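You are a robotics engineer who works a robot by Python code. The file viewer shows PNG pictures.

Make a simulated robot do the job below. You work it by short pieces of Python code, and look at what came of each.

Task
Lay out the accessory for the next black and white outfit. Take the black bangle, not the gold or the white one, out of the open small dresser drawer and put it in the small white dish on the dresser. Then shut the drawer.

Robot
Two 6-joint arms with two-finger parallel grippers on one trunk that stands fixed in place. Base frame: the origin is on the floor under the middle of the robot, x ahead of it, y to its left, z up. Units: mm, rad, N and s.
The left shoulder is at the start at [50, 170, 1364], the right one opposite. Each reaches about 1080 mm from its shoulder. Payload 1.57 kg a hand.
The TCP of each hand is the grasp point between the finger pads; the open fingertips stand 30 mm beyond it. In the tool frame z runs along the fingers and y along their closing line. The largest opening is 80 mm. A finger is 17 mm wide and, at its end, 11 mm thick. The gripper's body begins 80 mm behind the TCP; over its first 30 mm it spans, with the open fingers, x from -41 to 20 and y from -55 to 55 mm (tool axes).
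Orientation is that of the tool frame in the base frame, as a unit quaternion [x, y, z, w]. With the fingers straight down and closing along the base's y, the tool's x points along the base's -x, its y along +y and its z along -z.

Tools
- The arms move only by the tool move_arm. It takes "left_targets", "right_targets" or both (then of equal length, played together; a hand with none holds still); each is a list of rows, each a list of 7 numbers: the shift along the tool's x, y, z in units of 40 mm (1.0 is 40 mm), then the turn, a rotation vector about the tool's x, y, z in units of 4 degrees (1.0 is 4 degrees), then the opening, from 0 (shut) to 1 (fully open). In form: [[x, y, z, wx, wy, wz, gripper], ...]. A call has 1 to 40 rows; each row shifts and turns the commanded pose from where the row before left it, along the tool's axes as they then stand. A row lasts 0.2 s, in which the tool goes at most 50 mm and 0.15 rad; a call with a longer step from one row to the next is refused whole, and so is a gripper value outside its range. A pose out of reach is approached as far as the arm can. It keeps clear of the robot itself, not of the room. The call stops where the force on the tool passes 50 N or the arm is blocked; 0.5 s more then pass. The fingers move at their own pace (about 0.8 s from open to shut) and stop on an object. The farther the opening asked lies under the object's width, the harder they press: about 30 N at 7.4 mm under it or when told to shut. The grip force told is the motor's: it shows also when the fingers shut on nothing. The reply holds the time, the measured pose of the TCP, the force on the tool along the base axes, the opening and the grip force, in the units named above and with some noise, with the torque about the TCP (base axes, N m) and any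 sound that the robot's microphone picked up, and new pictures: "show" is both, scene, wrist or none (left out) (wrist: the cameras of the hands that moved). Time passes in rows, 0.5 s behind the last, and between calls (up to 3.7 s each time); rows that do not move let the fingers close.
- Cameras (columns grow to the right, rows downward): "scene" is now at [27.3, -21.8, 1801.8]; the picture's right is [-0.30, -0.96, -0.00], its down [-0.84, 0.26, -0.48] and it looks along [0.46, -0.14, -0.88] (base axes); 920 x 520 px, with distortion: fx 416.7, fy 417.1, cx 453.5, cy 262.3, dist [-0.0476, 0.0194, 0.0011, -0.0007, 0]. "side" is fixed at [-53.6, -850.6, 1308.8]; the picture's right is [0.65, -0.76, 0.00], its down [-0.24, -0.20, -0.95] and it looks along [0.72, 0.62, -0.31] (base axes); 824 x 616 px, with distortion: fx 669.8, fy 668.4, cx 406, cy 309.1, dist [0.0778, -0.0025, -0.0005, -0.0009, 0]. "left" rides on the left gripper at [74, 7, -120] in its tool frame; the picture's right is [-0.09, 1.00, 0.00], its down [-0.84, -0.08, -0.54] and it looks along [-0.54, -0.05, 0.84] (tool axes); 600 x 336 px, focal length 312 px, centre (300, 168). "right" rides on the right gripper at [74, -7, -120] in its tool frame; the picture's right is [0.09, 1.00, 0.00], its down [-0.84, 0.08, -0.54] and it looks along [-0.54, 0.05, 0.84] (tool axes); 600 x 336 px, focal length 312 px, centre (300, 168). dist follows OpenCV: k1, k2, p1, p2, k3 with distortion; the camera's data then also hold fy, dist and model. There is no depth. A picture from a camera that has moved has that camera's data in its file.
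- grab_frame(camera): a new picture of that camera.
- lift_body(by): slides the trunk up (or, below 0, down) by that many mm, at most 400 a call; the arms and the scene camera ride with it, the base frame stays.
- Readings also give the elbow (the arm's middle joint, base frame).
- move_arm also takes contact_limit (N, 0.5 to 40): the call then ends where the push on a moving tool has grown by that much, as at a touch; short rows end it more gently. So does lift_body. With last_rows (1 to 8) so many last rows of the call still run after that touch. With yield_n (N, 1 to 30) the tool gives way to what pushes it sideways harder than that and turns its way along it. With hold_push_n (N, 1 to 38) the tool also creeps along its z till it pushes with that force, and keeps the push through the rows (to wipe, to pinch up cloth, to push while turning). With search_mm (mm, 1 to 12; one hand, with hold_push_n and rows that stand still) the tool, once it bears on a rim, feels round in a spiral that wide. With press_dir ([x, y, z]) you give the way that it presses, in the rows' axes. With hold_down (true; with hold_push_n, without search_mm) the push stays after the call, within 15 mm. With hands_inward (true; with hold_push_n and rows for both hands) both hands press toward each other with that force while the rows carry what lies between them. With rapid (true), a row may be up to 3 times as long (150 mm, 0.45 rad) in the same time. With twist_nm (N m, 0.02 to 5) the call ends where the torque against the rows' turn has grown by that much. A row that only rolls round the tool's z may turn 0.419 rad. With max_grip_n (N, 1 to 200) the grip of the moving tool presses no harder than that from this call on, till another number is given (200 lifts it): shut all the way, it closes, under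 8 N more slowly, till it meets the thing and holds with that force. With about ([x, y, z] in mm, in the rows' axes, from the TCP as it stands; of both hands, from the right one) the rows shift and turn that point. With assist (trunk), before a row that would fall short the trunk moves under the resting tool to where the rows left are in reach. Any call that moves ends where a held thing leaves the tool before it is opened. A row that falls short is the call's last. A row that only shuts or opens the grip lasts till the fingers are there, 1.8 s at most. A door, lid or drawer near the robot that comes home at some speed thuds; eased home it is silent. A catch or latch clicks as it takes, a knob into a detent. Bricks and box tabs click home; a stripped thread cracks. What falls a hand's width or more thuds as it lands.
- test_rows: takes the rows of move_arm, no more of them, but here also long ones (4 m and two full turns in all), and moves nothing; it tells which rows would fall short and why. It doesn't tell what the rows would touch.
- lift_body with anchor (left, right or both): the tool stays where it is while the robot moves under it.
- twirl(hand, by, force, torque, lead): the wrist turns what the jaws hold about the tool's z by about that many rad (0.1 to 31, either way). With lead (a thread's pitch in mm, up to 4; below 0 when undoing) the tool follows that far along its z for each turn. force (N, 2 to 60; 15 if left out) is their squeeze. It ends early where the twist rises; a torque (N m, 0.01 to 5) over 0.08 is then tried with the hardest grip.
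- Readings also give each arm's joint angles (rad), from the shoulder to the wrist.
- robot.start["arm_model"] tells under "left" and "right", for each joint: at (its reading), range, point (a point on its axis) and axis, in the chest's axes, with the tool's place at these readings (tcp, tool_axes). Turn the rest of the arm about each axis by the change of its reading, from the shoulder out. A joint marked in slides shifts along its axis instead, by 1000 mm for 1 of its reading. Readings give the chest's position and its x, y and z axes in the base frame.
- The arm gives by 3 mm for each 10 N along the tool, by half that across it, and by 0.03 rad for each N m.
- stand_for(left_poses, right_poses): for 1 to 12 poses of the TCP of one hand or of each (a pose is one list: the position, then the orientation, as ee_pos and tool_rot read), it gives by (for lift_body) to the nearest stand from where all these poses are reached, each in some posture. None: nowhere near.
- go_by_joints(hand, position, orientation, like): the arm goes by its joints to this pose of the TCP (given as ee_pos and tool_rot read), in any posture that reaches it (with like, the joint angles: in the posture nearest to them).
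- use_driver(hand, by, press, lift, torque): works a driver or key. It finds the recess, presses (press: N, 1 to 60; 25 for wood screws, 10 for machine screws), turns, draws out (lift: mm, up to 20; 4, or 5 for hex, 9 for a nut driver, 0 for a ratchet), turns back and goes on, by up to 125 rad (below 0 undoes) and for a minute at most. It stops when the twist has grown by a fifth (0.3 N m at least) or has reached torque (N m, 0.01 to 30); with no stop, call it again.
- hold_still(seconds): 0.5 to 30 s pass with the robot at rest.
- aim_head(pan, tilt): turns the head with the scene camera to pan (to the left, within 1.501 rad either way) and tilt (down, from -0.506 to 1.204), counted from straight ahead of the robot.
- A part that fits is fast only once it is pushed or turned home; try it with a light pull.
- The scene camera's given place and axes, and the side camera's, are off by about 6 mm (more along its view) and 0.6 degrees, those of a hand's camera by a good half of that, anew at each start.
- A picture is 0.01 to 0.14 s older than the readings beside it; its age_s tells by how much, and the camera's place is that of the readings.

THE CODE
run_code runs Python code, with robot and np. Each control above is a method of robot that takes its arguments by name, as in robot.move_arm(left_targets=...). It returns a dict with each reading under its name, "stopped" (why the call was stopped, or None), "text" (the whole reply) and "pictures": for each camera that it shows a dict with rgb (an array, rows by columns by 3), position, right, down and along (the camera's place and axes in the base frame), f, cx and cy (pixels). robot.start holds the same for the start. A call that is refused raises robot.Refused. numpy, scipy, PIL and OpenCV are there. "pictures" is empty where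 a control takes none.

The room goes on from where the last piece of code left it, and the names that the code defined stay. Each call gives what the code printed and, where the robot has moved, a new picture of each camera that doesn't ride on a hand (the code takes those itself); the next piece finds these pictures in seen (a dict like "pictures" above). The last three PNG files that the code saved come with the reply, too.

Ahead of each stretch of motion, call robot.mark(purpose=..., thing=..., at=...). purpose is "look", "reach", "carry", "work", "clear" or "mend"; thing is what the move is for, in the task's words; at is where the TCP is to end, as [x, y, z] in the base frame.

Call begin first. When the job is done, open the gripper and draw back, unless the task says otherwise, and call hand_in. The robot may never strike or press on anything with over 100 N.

Request:
begin()

```text
The code runs in /workdir/runs/start0.
t: 0.0
left_ee_pos: [749.5, -104.7, 1144.0]
left_tool_rot: [0.0, 1.0, 0.0, 0.0]
left_ft_force: [-1.5, 0.0, 0.7]
left_moment: [0.02, 0.0, -0.01]
left_opening: 79.8
left_grasp_force: 0.0
left_joint angles: [-0.374, 0.0, 0.171, 0.178, 0.0, -1.569, 0.374]
left_elbow: [655.8, -64.1, 1360.9]
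right_ee_pos: [365.6, -495.1, 1142.4]
right_tool_rot: [0.0, 1.0, 0.001, -0.001]
right_ft_force: [-0.1, 0.3, -0.8]
right_moment: [0.01, -0.01, 0.01]
right_opening: 80.0
right_grasp_force: 0.1
right_joint angles: [0.801, 0.0, 0.026, 0.026, 0.0, -1.571, -0.801]
right_elbow: [293.3, -422.2, 1365.5]
trunk travel left (down, up): [-869.0, 101.0]
chest position: [1.8, -1.1, 1363.0]
chest axes: [[1.0, 0.0002, -0.0011], [-0.0002, 1.0, 0.0009], [0.0011, -0.0009, 1.0]]
head pan, tilt: [-0.3, 1.065]
at 0 s; pictures: scene, side
```

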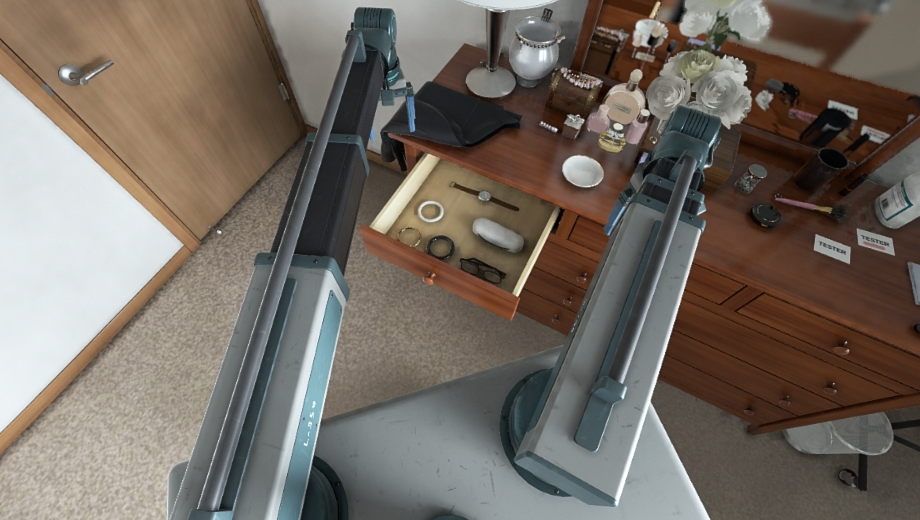

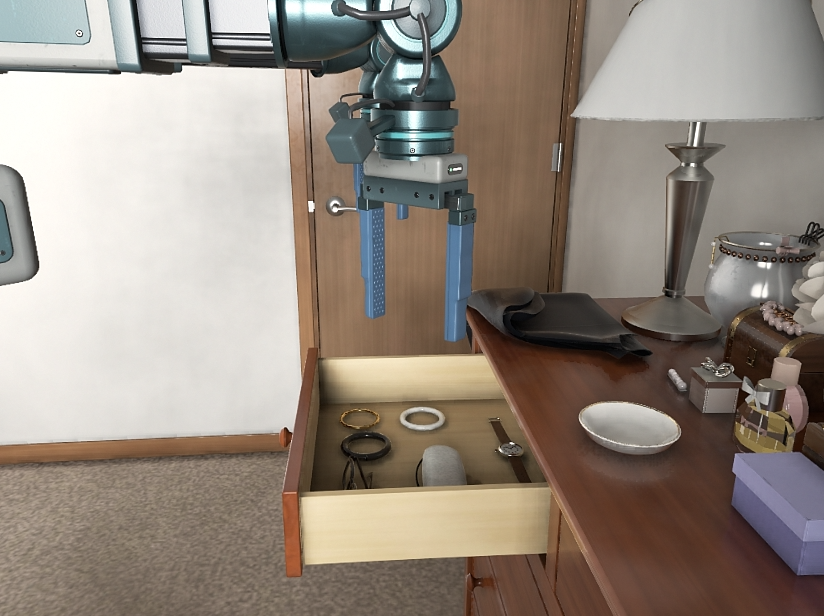

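```python
import cv2, json
from PIL import Image
s=robot.start
print(s.keys())
for k,p in s['pictures'].items():
    print(k,{a:(b if a!='rgb' else b.shape) for a,b in p.items()})
print(s['arm_model'])
def crop(p,x0,y0,x1,y1,sc,name):
    im=Image.fromarray(p['rgb']).crop((x0,y0,x1,y1)).resize(((x1-x0)*sc,(y1-y0)*sc),Image.BICUBIC); im.save(name)
P=s['pictures']
crop(P['scene'],350,130,630,340,4,'a.png')
crop(P['side'],260,330,700,600,3,'b.png')
```

```text
dict_keys(['stopped', 'text', 't', 'left_ee_pos', 'left_tool_rot', 'left_ft_force', 'left_moment', 'left_opening', 'left_grasp_force', 'left_joint angles', 'left_elbow', 'right_ee_pos', 'right_tool_rot', 'right_ft_force', 'right_moment', 'right_opening', 'right_grasp_force', 'right_joint angles', 'right_elbow', 'trunk travel left (down, up)', 'chest position', 'chest axes', 'head pan, tilt', 'pictures', 'arm_model'])
scene {'position': array([  27.3,  -21.8, 1801.8]), 'right': array([-2.954e-01, -9.554e-01, -5.000e-04]), 'down': array([-0.8363,  0.2588, -0.4834]), 'along': array([ 0.462 , -0.1424, -0.8754]), 'f': 416.7, 'cx': 453.5, 'cy': 262.3, 'fy': 417.1, 'dist': array([-0.0476,  0.0194,  0.0011, -0.0007,  0.    ]), 'model': 'radial', 'age_s': 0.095, 'rgb': (520, 920, 3)}
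right {'position': array([ 293. , -503.9, 1262.7]), 'right': array([-9.250e-02,  9.957e-01, -9.000e-04]), 'down': array([0.8368, 0.0782, 0.5418]), 'along': array([ 0.5396,  0.0493, -0.8405]), 'f': 311.7, 'cx': 300.0, 'cy': 168.0, 'age_s': 0.087, 'rgb': (336, 600, 3)}
left {'position': array([ 675.2,  -97.3, 1264.9]), 'right': array([9.170e-02, 9.957e-01, 7.000e-04]), 'down': array([ 0.8374, -0.0775,  0.5412]), 'along': array([ 0.5389, -0.0491, -0.8409]), 'f': 311.7, 'cx': 300.0, 'cy': 168.0, 'age_s': 0.088, 'rgb': (336, 600, 3)}
side {'position': array([ -53.6, -850.6, 1308.8]), 'right': array([ 0.6527, -0.7576,  0.    ]), 'down': array([-0.2364, -0.2037, -0.9501]), 'along': array([ 0.7198,  0.6201, -0.3121]), 'f': 669.8, 'cx': 406.0, 'cy': 309.1, 'fy': 668.4, 'dist': array([ 0.0778, -0.0025, -0.0005, -0.0009,  0.    ]), 'model': 'radial', 'age_s': 0.083, 'rgb': (616, 824, 3)}
{'left': {'at': [-0.37298, 0.0, 0.17087, 0.17855, 0.00017, -1.56992, 0.37263], 'range': [[-1.8675, 1.8675], [0.0, 0.0], [0.0, 0.24435], [0.0, 0.24435], [-2.86234, 2.86234], [-2.00713, 2.00713], [-3.00197, 3.00197]], 'point': [[48.6, 171.1, -109.4], [48.5, 171.2, 0.6], [468.3, 7.0, 1.2], [653.1, -65.4, 1.5], [653.1, -65.4, 1.5], [746.3, -101.8, 1.7], [746.4, -101.9, -63.3]], 'axis': [[-0.0011, 0.0009, 1.0], [0.0, 0.0, 0.0], [0.9312, -0.3644, 0.0014], [0.9312, -0.3644, 0.0014], [-0.9312, 0.3644, -0.0014], [-0.3644, -0.9312, 0.0006], [-0.0019, 0.0014, 1.0]], 'slides': [False, False, True, True, False, False, False], 'tcp': [746.7, -102.1, -218.3], 'tool_axes': [[-1.0, 0.0003, -0.0019], [0.0003, 1.0, -0.0014], [0.0019, -0.0014, -1.0]]}, 'right': {'at': [0.80163, 0.00017, 0.02601, 0.02601, -0.00017, -1.5708, -0.8018], 'range': [[-1.8675, 1.8675], [0.0, 0.0], [0.0, 0.24435], [0.0, 0.24435], [-2.86234, 2.86234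], [-2.00713, 2.00713], [-3.00197, 3.00197]], 'point': [[48.6, -168.9, -109.1], [48.5, -168.8, 0.9], [261.3, -388.6, 1.4], [293.3, -421.7, 1.4], [293.3, -421.7, 1.4], [362.8, -493.5, 1.6], [362.9, -493.6, -63.4]], 'axis': [[0.0011, -0.0009, -1.0], [0.0, 0.0, 0.0], [0.6955, -0.7185, 0.0014], [0.6955, -0.7185, 0.0014], [0.6955, -0.7185, 0.0014], [-0.7185, -0.6955, -0.0001], [0.001, -0.001, -1.0]], 'slides': [False, False, True, True, False, False, False], 'tcp': [363.1, -493.7, -218.4], 'tool_axes': [[-1.0, -0.0002, -0.001], [-0.0002, 1.0, -0.001], [0.001, -0.001, -1.0]]}}
at 0 s; pictures: a.png, b.png
```

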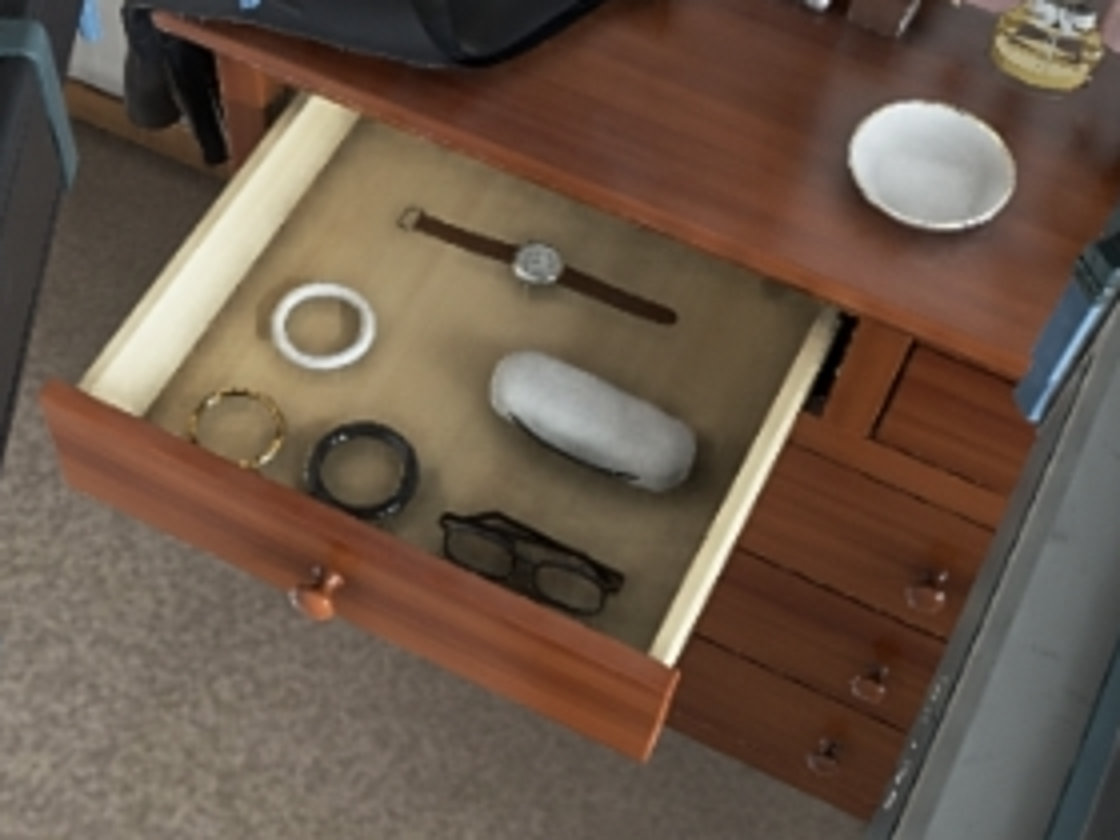

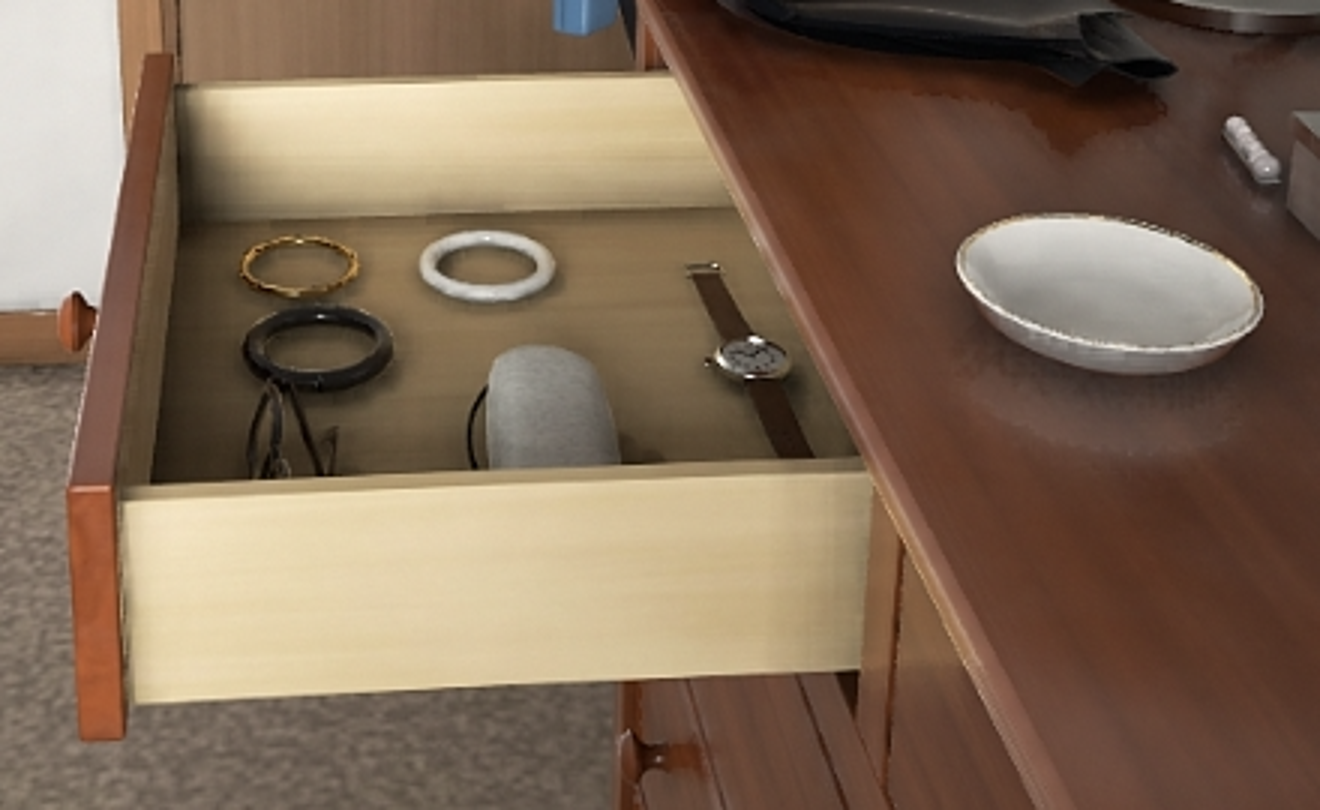

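```python
def ray(p,u,v):
    K=np.array([[p['f'],0,p['cx']],[0,p.get('fy',p['f']),p['cy']],[0,0,1]])
    d=np.array(p.get('dist',np.zeros(5)),float)
    x,y=cv2.undistortPoints(np.array([[[u,v]]],float),K,d)[0,0]
    r=x*np.array(p['right'])+y*np.array(p['down'])+np.array(p['along'])
    return np.array(p['position'],float), r/np.linalg.norm(r)
def proj(p,X):
    X=np.atleast_2d(X)-np.array(p['position'])
    c=np.stack([X@np.array(p['right']),X@np.array(p['down']),X@np.array(p['along'])],1)
    K=np.array([[p['f'],0,p['cx']],[0,p.get('fy',p['f']),p['cy']],[0,0,1]])
    d=np.array(p.get('dist',np.zeros(5)),float)
    return cv2.projectPoints(c.reshape(-1,1,3),np.zeros(3),np.zeros(3),K,d)[0].reshape(-1,2)
def tri(*rs):
    A=np.zeros((3,3));b=np.zeros(3)
    for o,d in rs:
        M=np.eye(3)-np.outer(d,d);A+=M;b+=M@o
    X=np.linalg.solve(A,b)
    return X.round(1),[round(float(np.linalg.norm(np.cross(X-o,d))),1) for o,d in rs]
def onz(p,u,v,z):
    o,d=ray(p,u,v); return o+d*(z-o[2])/d[2]
sc=lambda x,y:(350+x/4-.5,130+y/4-.5)
sd=lambda x,y:(260+x/3-.5,330+y/3-.5)
pts={'black':((362,469),(319,346)),'white':((323,325),(487,265)),'gold':((238,428),(299,265)),'watch':((537,263),(752,356)),'dish':((932,164),(1109,283)),
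'front_top_near_outer':((668,677),(68,487)),'front_top_near_inner':((680,671),(113,486)),'front_top_far_outer':((43,392),(146,55)),'front_bot_near_outer':((645,762),(81,741)),'knob':((315,600),(72,321)),'buckle':((409,217),(704,268))}
for k,(a,b) in pts.items():
    print(k,tri(ray(P['scene'],*sc(*a)),ray(P['side'],*sd(*b))))
Image.fromarray(P['left']['rgb']).resize((1200,672),Image.BICUBIC).save('a.png')
Image.fromarray(P['right']['rgb']).resize((1200,672),Image.BICUBIC).save('b.png')
```

```text
black (array([ 638.6, -168.9,  758. ]), [0.7, 0.7])
white (array([ 772.4, -176.6,  756.7]), [0.7, 0.7])
gold (array([701.6, -91.3, 755.6]), [0.5, 0.5])
watch (array([ 779.4, -353.4,  759.4]), [0.2, 0.2])
dish (array([ 655.3, -584.8,  933.4]), [0.2, 0.2])
front_top_near_outer (array([ 376.9, -292. ,  857.2]), [4.5, 4.5])
front_top_near_inner (array([ 384.3, -303.4,  855.2]), [0.5, 0.5])
front_top_far_outer (array([702.2,  35.8, 856.8]), [2.1, 2.1])
front_bot_near_outer (array([ 372.4, -290.7,  737.2]), [0.0, 0.0])
knob (array([ 525.2, -104.1,  798.2]), [1.3, 1.3])
buckle (array([ 857.3, -272. ,  753.6]), [0.3, 0.3])
at 0 s; pictures: a.png, b.png
```

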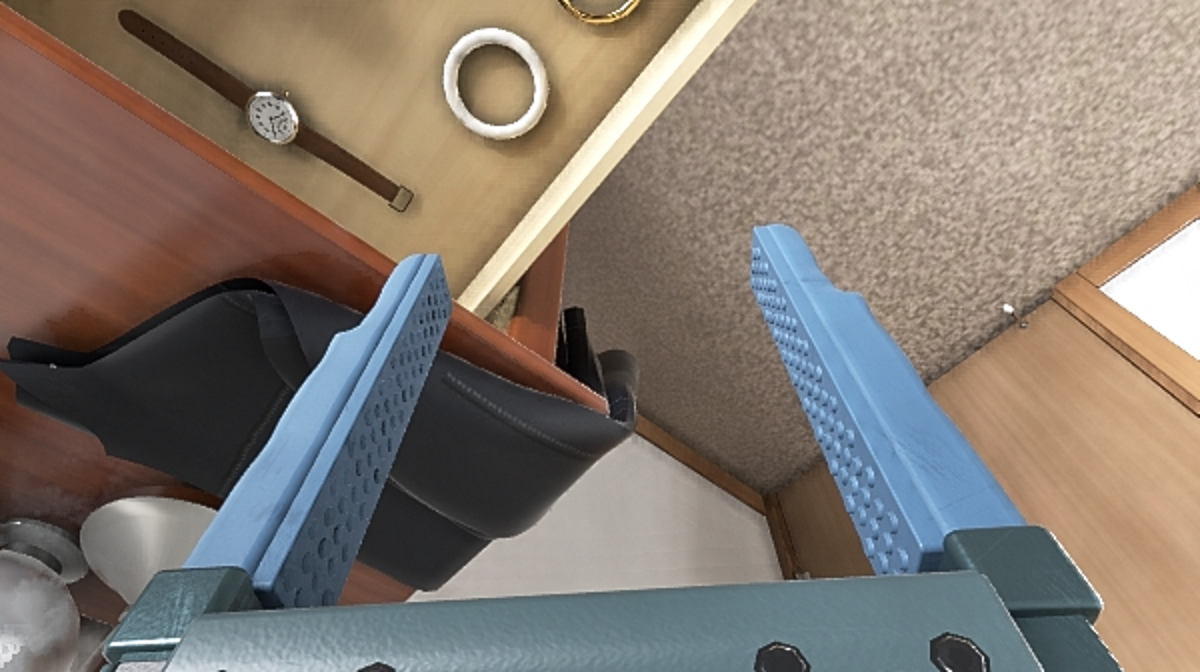

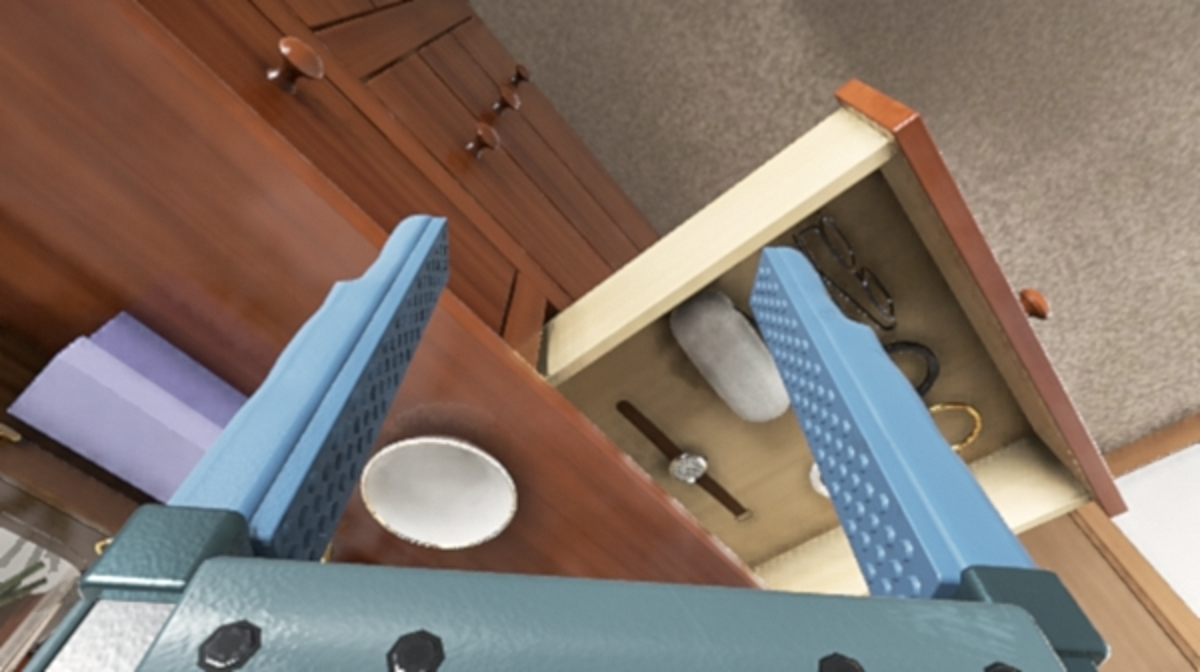

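```python
F={c:robot.grab_frame(camera=c)['pictures'][c] for c in ['scene','side','left','right']}
crop(F['side'],565,385,695,475,9,'a.png')
crop(F['side'],325,395,455,475,9,'b.png')
crop(F['scene'],390,195,490,280,11,'c.png')
def T(**k):
    try:
        r=robot.test_rows(**k); print(r['text'])
    except Exception as e: print('ERR',e)
T(right_targets=[[0,0,0.5,0,0,0,1]]*10)
T(right_targets=[[0,0,1,0,0,0,1]]*10,left_targets=[[0,0,1,0,0,0,1]]*10)
print(robot.stand_for(right_poses=[[639,-169,785,0,1,0,0]])['text'])
```

```text
right hand would fall short: row 1, 2, 3, 4, 5, 6, 7, 8, 9, 10 (row 1: the arm can't take that pose from this posture; short by 20.0 mm and 0.0 rad; the last pose is in reach with the trunk moved by -200.0 mm; with assist the robot looks for a place from which the rows are in reach)
left hand would fall short: row 1, 2, 3, 4, 5, 6, 7, 8, 9, 10 (row 1: the arm can't take that pose from this posture; short by 39.0 mm and 0.0 rad; the last pose is in reach with the trunk moved by -400.0 mm; with assist the robot looks for a place from which the rows are in reach)
right hand would fall short: row 1, 2, 3, 4, 5, 6, 7, 8, 9, 10 (row 1: the arm can't take that pose from this posture; short by 39.0 mm and 0.0 rad; the last pose is in reach with the trunk moved by -400.0 mm; with assist the robot looks for a place from which the rows are in reach)
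by: None
at 0 s; pictures: scene, side, a.png, b.png, c.png
```

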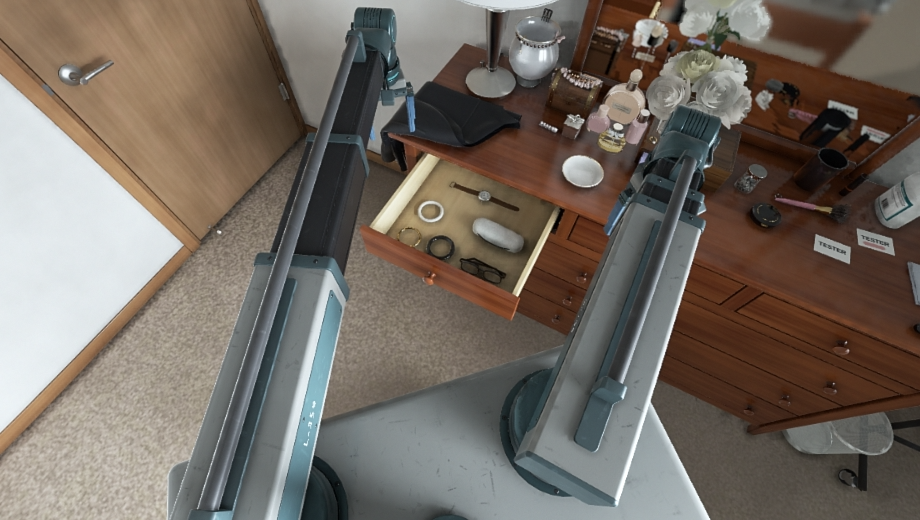

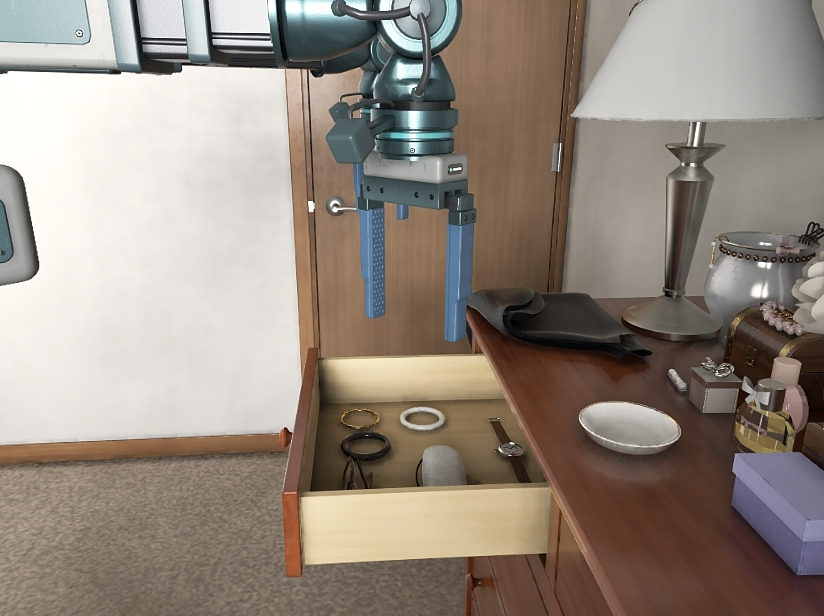

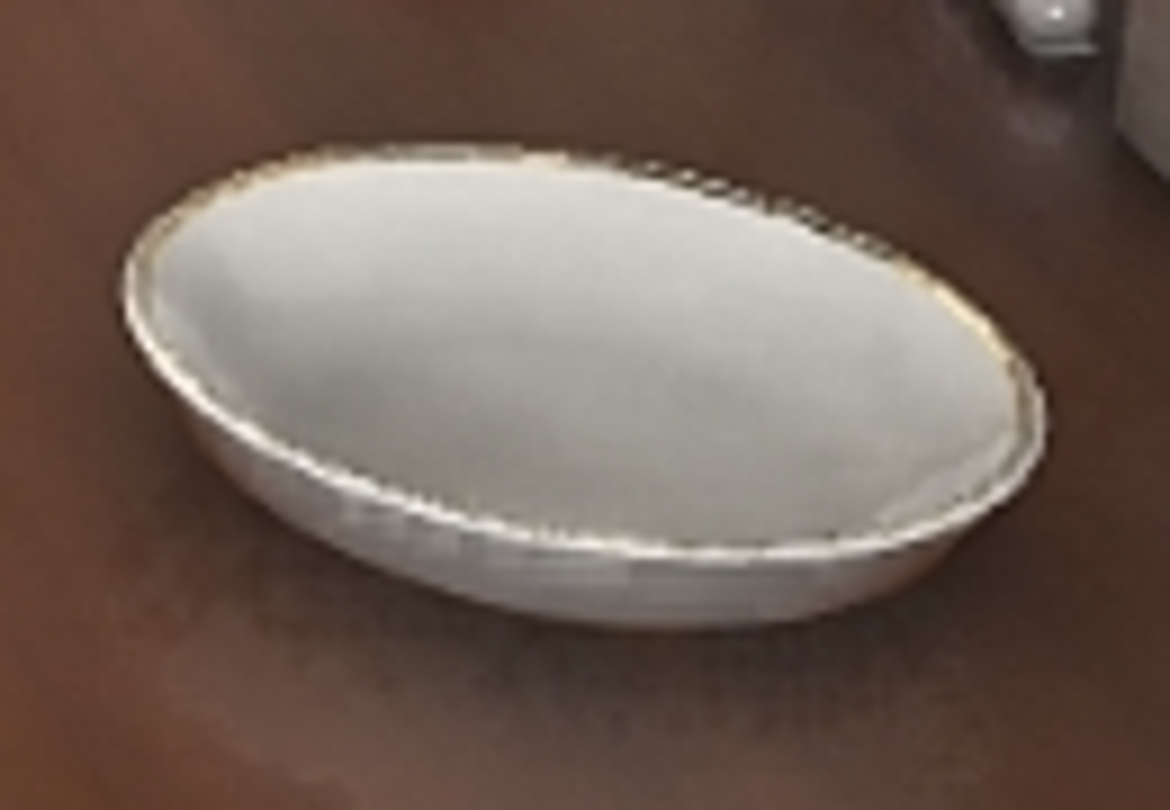

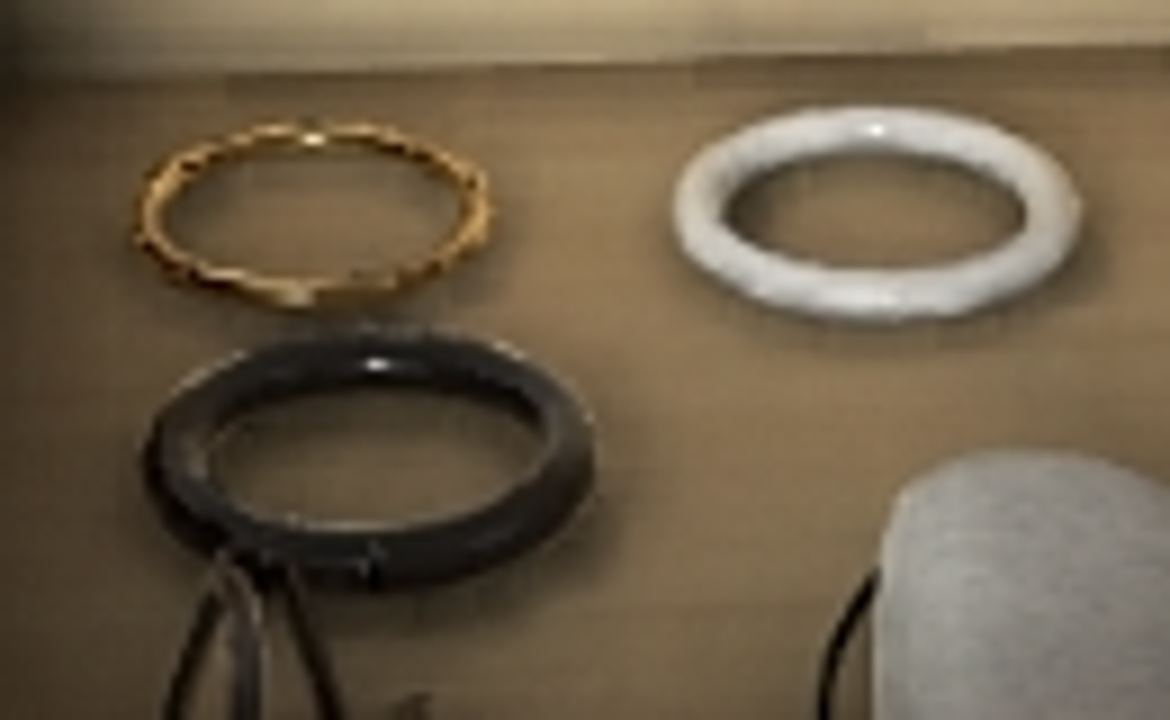

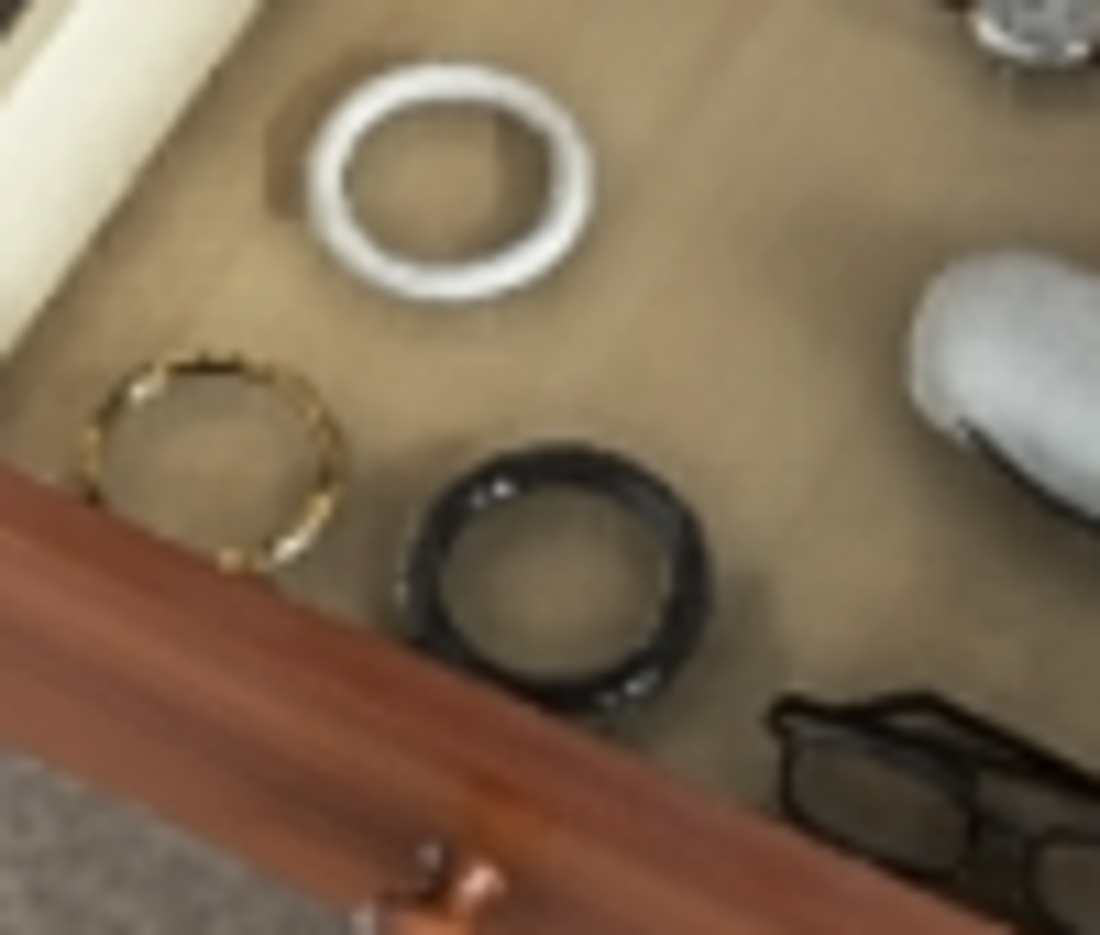

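```python
from scipy.optimize import least_squares
from scipy.spatial.transform import Rotation as Rot, Slerp
def circ(pts):
    pts=np.array(pts)[:,:2];A=np.c_[2*pts,np.ones(len(pts))];b=(pts**2).sum(1)
    c=np.linalg.lstsq(A,b,rcond=None)[0];r=np.sqrt(c[2]+c[0]**2+c[1]**2)
    return c[:2].round(1),round(r,1),np.round(np.linalg.norm(pts-c[:2],axis=1)-r,1)
f=lambda x,y:(565+x/9-.5,385+y/9-.5)
rim=[(122,290),(160,218),(260,165),(420,143),(600,153),(780,200),(920,262),(1020,350),(1046,420),(1010,492),(900,545),(720,565),(540,548),(360,495),(200,412)]
print('dish side',circ([onz(F['side'],*f(*q),933) for q in rim]))
h=lambda x,y:(x/2-.5,y/2-.5)
print('dish right',circ([onz(P['right'],*h(*q),933) for q in [(360,485),(375,453),(430,436),(490,455),(517,497),(500,533),(445,549),(385,527)]]))
g=lambda x,y:(325+x/9-.5,395+y/9-.5)
for q in [(143,463),(208,465),(546,450),(598,452)]: print(onz(F['side'],*g(*q),758).round(1))
g2=lambda x,y:(390+x/11-.5,195+y/11-.5)
for q in [(400,580),(440,580),(672,580),(712,580)]: print(onz(F['scene'],*g2(*q),758).round(1))
obs={
'black':{'scene':g2(556,579),'side':g(373,459)},
'white':{'scene':g2(451,182),'side':g(877,212),'left':h(496,83)},
'gold':{'scene':g2(213,464),'side':g(314,214)},
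'watch':{'scene':sc(537,263),'side':sd(752,356),'left':h(271,117),'right':h(687,466)},
'buckle':{'scene':sc(409,217),'side':sd(704,268),'left':h(402,199),'right':h(743,515)},
'dish':{'scene':sc(932,164),'side':f(585,350),'right':h(439,494)},
'ftni':{'scene':sc(680,671),'side':sd(113,486),'right':h(894,133)},
'ftno':{'side':sd(68,487),'right':h(918,113)},
'ftfo':{'scene':sc(43,392),'side':sd(146,55),'right':h(1126,510)},
'fbno':{'scene':sc(645,762),'side':sd(81,741),'right':h(853,79)},
'knob':{'scene':sc(315,600),'side':sd(72,321),'right':h(1035,303)},
}
for k,o in obs.items(): print(k,tri(*[ray(P[c],*q) for c,q in o.items()]))
def adj(p,d):
    q=dict(p);R=Rot.from_rotvec(d[3:]).as_matrix()
    q['position']=np.array(p['position'])+d[:3]
    for a in ['right','down','along']: q[a]=R@np.array(p[a])
    return q
cams=['scene','side','left','right'];names=list(obs)
X0=np.array([tri(*[ray(P[c],*q) for c,q in obs[k].items()])[0] for k in names])
def res(x):
    D=x[:24].reshape(4,6);X=x[24:].reshape(-1,3);r=[]
    C={c:adj(P[c],D[i]) for i,c in enumerate(cams)}
    for i,c in enumerate(cams):
        k=1 if i<2 else .55
        r+=list(D[i,:3]/(4*k))+list(D[i,3:]/(.006*k))
    for j,k in enumerate(names):
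        for c,q in obs[k].items(): r+=list((proj(C[c],X[j])[0]-q)/.6)
    return np.array(r)
sol=least_squares(res,np.r_[np.zeros(24),X0.ravel()],x_scale='jac')
D=sol.x[:24].reshape(4,6);print(D.round(4),sol.cost)
C={c:adj(F[c],D[i]) for i,c in enumerate(cams)}
XB=dict(zip(names,sol.x[24:].reshape(-1,3)))
for k in names: print(k,XB[k].round(1))
crop(F['scene'],530,50,760,230,5,'a.png')
crop(F['right'],160,180,290,290,8,'b.png')
```

```text
dish side (array([ 659.9, -581.8]), np.float64(57.4), array([-0.7, -1. , -0.1,  0.4,  1.4,  0.2,  0.1, -0.8, -0.8, -0.5,  0.1,
        0.7,  1. , -0.1,  0.1]))
dish right (array([ 658.1, -592.5]), np.float64(59.3), array([-0.7,  0.1,  0.8,  0.2, -0.9, -0.4,  1.5, -0.6]))
[ 608.3 -140.2  758. ]
[ 615.4 -149.6  758. ]
[ 658.8 -192.2  758. ]
[ 664.4 -199.8  758. ]
[ 650.  -129.3  758. ]
[ 646.9 -139.5  758. ]
[ 628.7 -198.3  758. ]
[ 625.5 -208.5  758. ]
black (array([ 638.4, -169. ,  756.7]), [0.4, 0.4])
white (array([ 764.4, -181.3,  762.2]), [5.8, 1.9, 4.6])
gold (array([702.3, -90.9, 754.2]), [0.3, 0.3])
watch (array([ 772.3, -359.3,  764.6]), [8.3, 1.3, 4.6, 5.7])
buckle (array([ 850. , -278.4,  758.1]), [8.3, 1.7, 5.1, 5.8])
dish (array([ 654.2, -587.6,  934.5]), [3.3, 1.9, 4.7])
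ftni (array([ 383.6, -304.6,  854.6]), [1.3, 1.5, 2.4])
ftno (array([ 366.9, -299.5,  862.2]), [0.5, 0.5])
ftfo (array([703.3,  35.6, 855.1]), [2.0, 2.7, 1.9])
fbno (array([ 371.6, -292.8,  736.3]), [2.1, 2.1, 3.8])
knob (array([ 525.1, -105. ,  796.4]), [2.2, 2.0, 2.9])
[[ 4.7400e-01 -1.2361e+00 -1.9675e+00 -7.1000e-03  2.3000e-03 -1.3000e-03]
 [-2.2609e+00 -1.5500e-01  2.5047e+00  1.2000e-03  8.0000e-04 -3.2000e-03]
 [ 8.4370e-01 -1.9020e-01 -2.7790e-01  2.0000e-04 -1.0000e-03 -3.0000e-04]
 [-3.0320e-01  6.1100e-01  1.1540e-01  2.6000e-03 -5.0000e-04  3.0000e-03]] 7.24429784424691
black [ 630.8 -177.1  764.6]
white [ 762.8 -185.1  764. ]
gold [ 694.1 -100.   762.2]
watch [ 769.9 -361.3  767.6]
buckle [ 846.6 -280.6  761.6]
dish [ 649.2 -588.8  939. ]
ftni [ 379.8 -308.8  862.2]
ftno [ 366.3 -298.9  864.4]
ftfo [693.9  26.3 863.6]
fbno [ 367.6 -297.3  745.5]
knob [ 518.3 -112.5  805.6]
at 0 s; pictures: a.png, b.png
```

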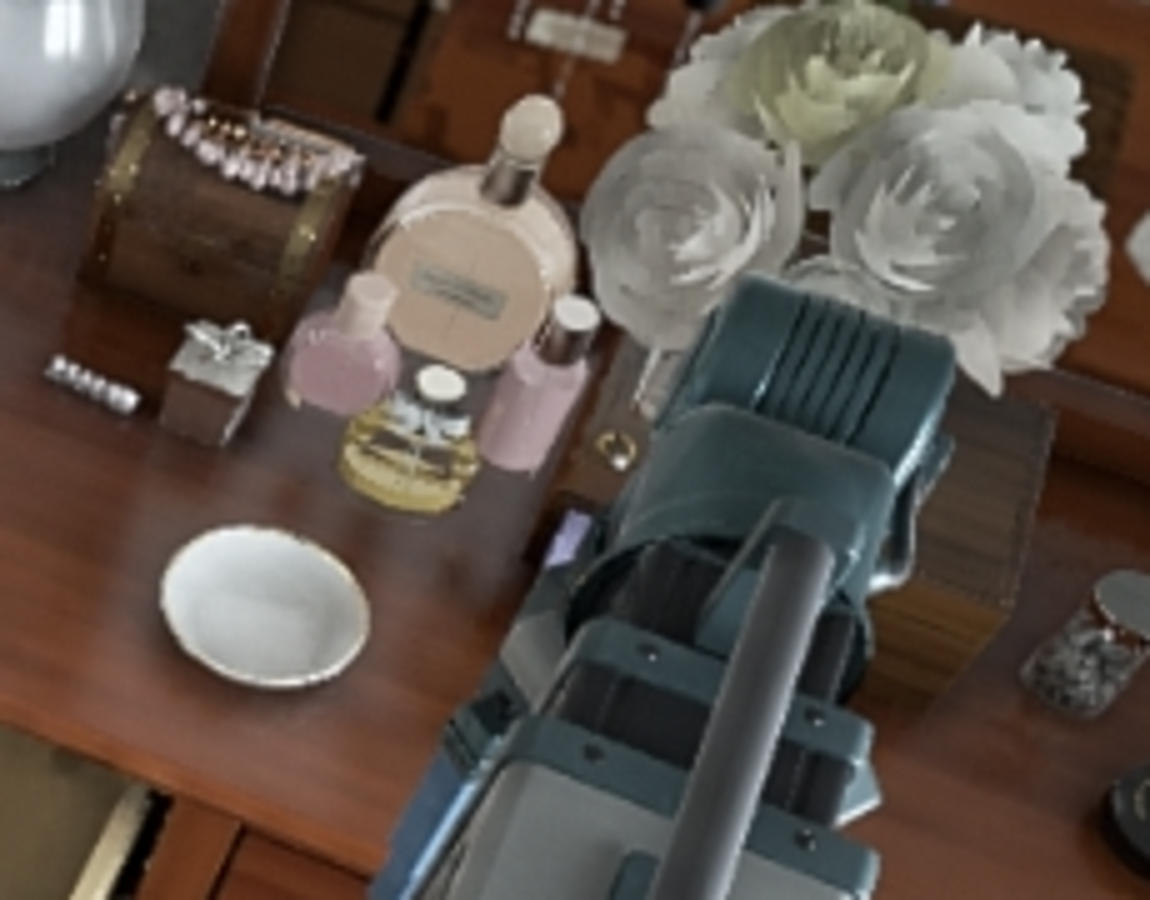

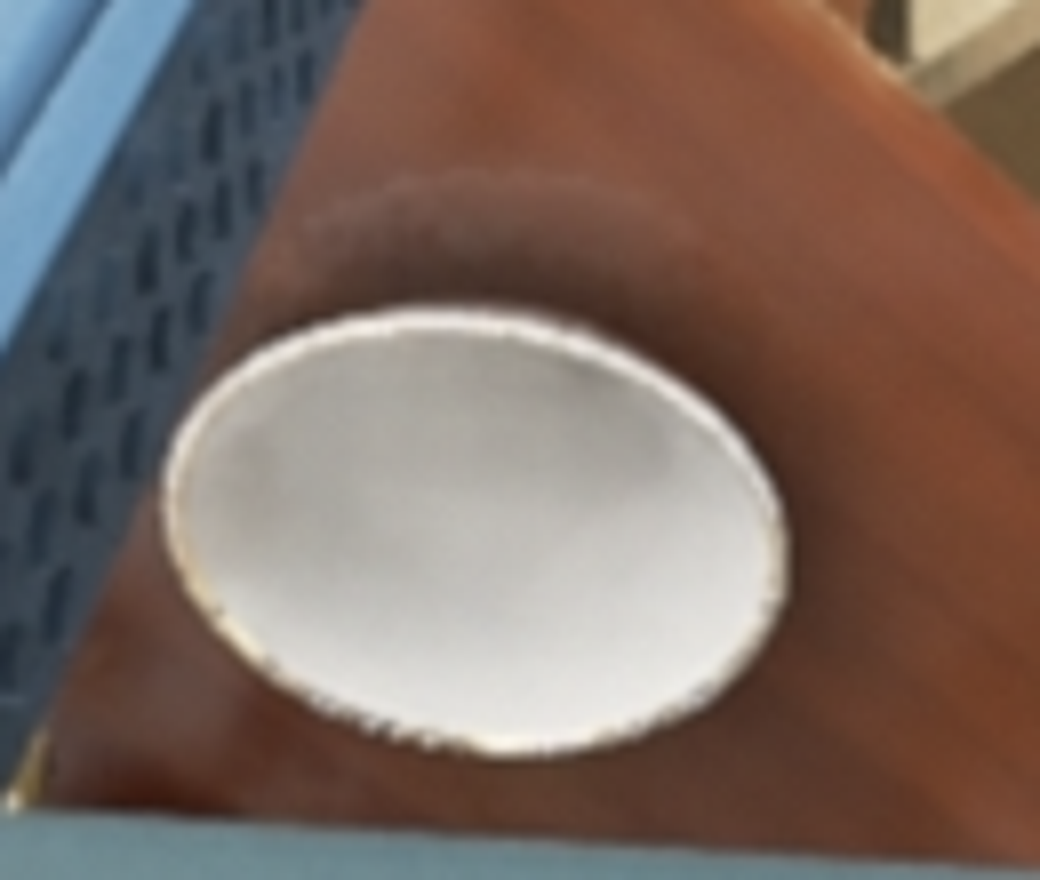

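```python
L=220.0
def pose(r,hn): return np.array(r[hn+'_ee_pos'],float),Rot.from_quat(r[hn+'_tool_rot'])
def rows_from(poses,grips):
    out=[]
    for (p0,R0),(p1,R1),gp in zip(poses[:-1],poses[1:],grips):
        d=R0.inv().apply(p1-p0)/40; w=np.degrees((R0.inv()*R1).as_rotvec())/4
        out.append([float(x) for x in (*d,*w,gp)])
    return out
def path(p0,R0,xy1,R1,n,g0,g1,via=None):
    # wrist centre stays level: the arms have no height joint
    w0=p0-R0.apply([0,0,L]); w1=np.r_[np.array(xy1[:2])-R1.apply([0,0,L])[:2],w0[2]]
    sl=Slerp([0,1],Rot.concatenate([R0,R1]));ps=[];gs=[]
    for i in range(n+1):
        t=i/n;e=t*t*(3-2*t);R=sl(e)
        w=w0+(w1-w0)*e if via is None else (1-e)**2*w0+2*e*(1-e)*np.r_[via[:2],w0[2]]+e*e*w1
        ps.append((w+R.apply([0,0,L]),R));gs.append(g0+(g1-g0)*min(1,t*1.4))
    return rows_from(ps,gs[1:]),ps[-1][0]
DOWN=Rot.from_quat([0,1,0,0])
U=XB['ftfo']-XB['ftno'];U[2]=0;U/=np.linalg.norm(U);N=np.array([U[1],-U[0],0]);print(U,N)
yawN=np.arctan2(N[1],N[0])
RL=Rot.from_euler('z',yawN)*Rot.from_euler('y',-24,degrees=True)*DOWN
print(RL.as_matrix().round(3))
tipL=np.array([513,-110,0])-36*N
tcpL=tipL-RL.apply([0,0,30])
lr,le=path(*pose(s,'left'),tcpL,RL,14,1,0)
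rr,re_=path(*pose(s,'right'),[631,-213],DOWN,14,1,0.45)
print(le,re_)
T(left_targets=lr,right_targets=rr)
# things round the dish, and the dresser's edge
k5=lambda x,y:(530+x/5-.5,50+y/5-.5)
print('yellow cap',tri(ray(C['scene'],*k5(441,381)),ray(C['side'],771,383)))
print('pink cap',tri(ray(C['scene'],*k5(372,288)),ray(C['side'],787,361)))
print('rose',tri(ray(C['scene'],*k5(600,220)),ray(C['side'],812,285)))
for q in [(866,452),(1030,790),(655,20)]:
    X=onz(C['side'],*sd(*q),914);print('edge',X.round(),(X-XB['ftno'])@N,(X-XB['ftno'])@U)
print('glasses',onz(C['scene'],*sc(441,520),775),'case',onz(C['scene'],*sc(495,400),775))
```

```text
[0.70966841 0.70453583 0.        ] [ 0.70453583 -0.70966841  0.        ]
[[-0.644  0.71   0.287]
 [ 0.648  0.705 -0.289]
 [-0.407  0.    -0.914]]
[ 479.03989379  -75.7924926  1163.01999932] [ 631.      -213.      1142.39912]
every row is in reach
yellow cap (array([ 718.5, -709.7, 1003.8]), [1.3, 1.3])
pink cap (array([ 794.7, -707.4, 1004.8]), [1.0, 1.0])
rose (array([ 689.6, -734. , 1126. ]), [1.9, 1.9])
edge [ 517. -559.  914.] 290.55984916667745 -76.15134010877799
edge [ 399. -674.  914.] 289.041578753138 -241.50730200795542
edge [ 830. -252.  914.] 293.15600420547923 362.34817358480694
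glasses [ 569.45749782 -217.21463482  775.        ] case [ 654.10674881 -285.86267826  775.        ]
at 0 s; pictures: scene, side
```

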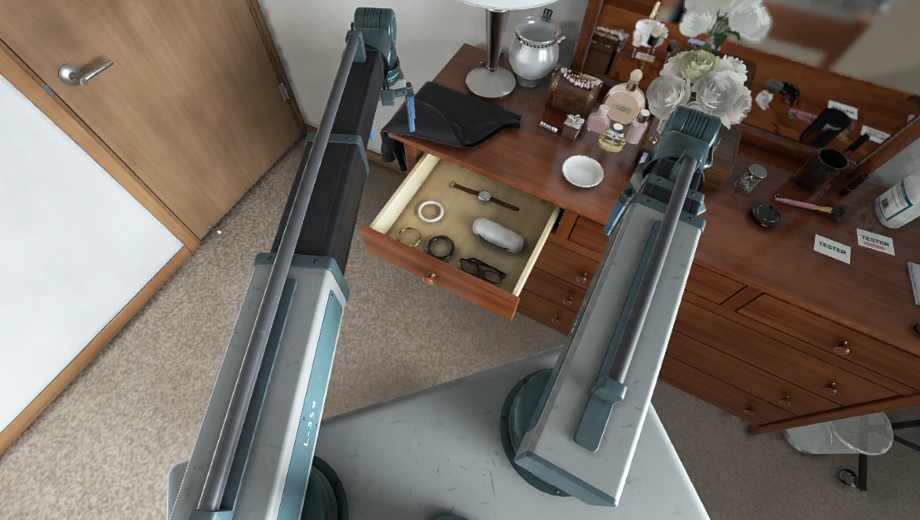

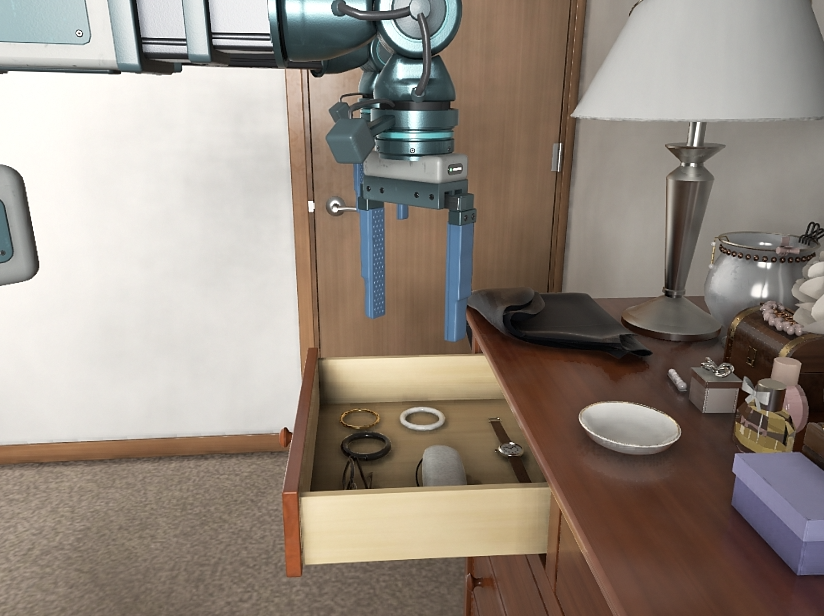

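```python
robot.mark(purpose="reach",thing="black bangle",at=[631,-213,790])
r1=robot.move_arm(left_targets=lr,right_targets=rr,show="both");print(r1['text'])
ok=r1['stopped'] is None and np.linalg.norm(np.array(r1['right_ee_pos'])-re_)<8 and np.linalg.norm(np.array(r1['left_ee_pos'])-le)<8
if ok:
    r2=robot.lift_body(by=860-r1['right_ee_pos'][2]);print(r2['text'])
G={c:robot.grab_frame(camera=c)['pictures'][c] for c in ['left','right']}
def big(p,name,k=2): Image.fromarray(p['rgb']).resize((p['rgb'].shape[1]*k,p['rgb'].shape[0]*k),Image.BICUBIC).save(name)
big(r1['pictures']['right'],'a.png');big(G['right'],'b.png');big(G['left'],'c.png')
```

```text
t: 4.0
left_ee_pos: [479.2, -76.1, 1161.9]
left_tool_rot: [0.375, 0.904, -0.079, 0.191]
left_ft_force: [0.3, 0.7, -0.2]
left_moment: [0.04, -0.01, 0.02]
left_opening: 0.0
left_grasp_force: 21.8
left_joint angles: [-0.463, 0.0, 0.002, 0.007, 0.141, -1.178, -0.356]
left_elbow: [327.5, 36.0, 1364.6]
right_ee_pos: [629.1, -212.6, 1142.6]
right_tool_rot: [0.001, 1.0, 0.0, 0.002]
right_ft_force: [-0.4, 0.6, 0.1]
right_moment: [0.02, 0.01, 0.04]
right_opening: 36.2
right_grasp_force: 0.0
right_joint angles: [0.073, 0.0, 0.089, 0.089, 0.0, -1.567, -0.072]
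right_elbow: [526.6, -204.6, 1364.6]
left joints allow a turn about the tool's z of: [0.0, 0.0]
right joints allow a turn about the tool's z of: [2.967, -2.793]
trunk travel left (down, up): [-869.0, 101.0]
chest position: [1.0, 0.6, 1364.3]
chest axes: [[1.0, 0.0, -0.001], [0.0, 1.0, 0.0003], [0.001, -0.0003, 1.0]]
head pan, tilt: [-0.3, 1.065]
t: 7.6
left_ee_pos: [478.3, -76.5, 879.3]
left_tool_rot: [0.375, 0.904, -0.079, 0.191]
left_ft_force: [0.1, 0.1, -0.2]
left_moment: [0.04, 0.01, 0.03]
left_opening: 0.0
left_grasp_force: 21.9
left_joint angles: [-0.463, 0.0, 0.002, 0.005, 0.141, -1.176, -0.356]
left_elbow: [325.6, 30.9, 1081.3]
right_ee_pos: [629.6, -212.2, 860.0]
right_tool_rot: [0.001, 1.0, -0.001, 0.002]
right_ft_force: [0.0, -0.4, -0.8]
right_moment: [-0.01, 0.04, 0.0]
right_opening: 36.2
right_grasp_force: 0.1
right_joint angles: [0.073, 0.0, 0.089, 0.089, -0.002, -1.567, -0.072]
right_elbow: [527.2, -203.7, 1078.5]
trunk travel left (down, up): [-587.0, 383.0]
chest position: [1.1, -0.4, 1080.2]
chest axes: [[1.0, 0.0, -0.001], [0.0, 1.0, 0.0003], [0.001, -0.0003, 1.0]]
head pan, tilt: [-0.3, 1.065]
at 8 s; pictures: scene, side, a.png, b.png, c.png
```

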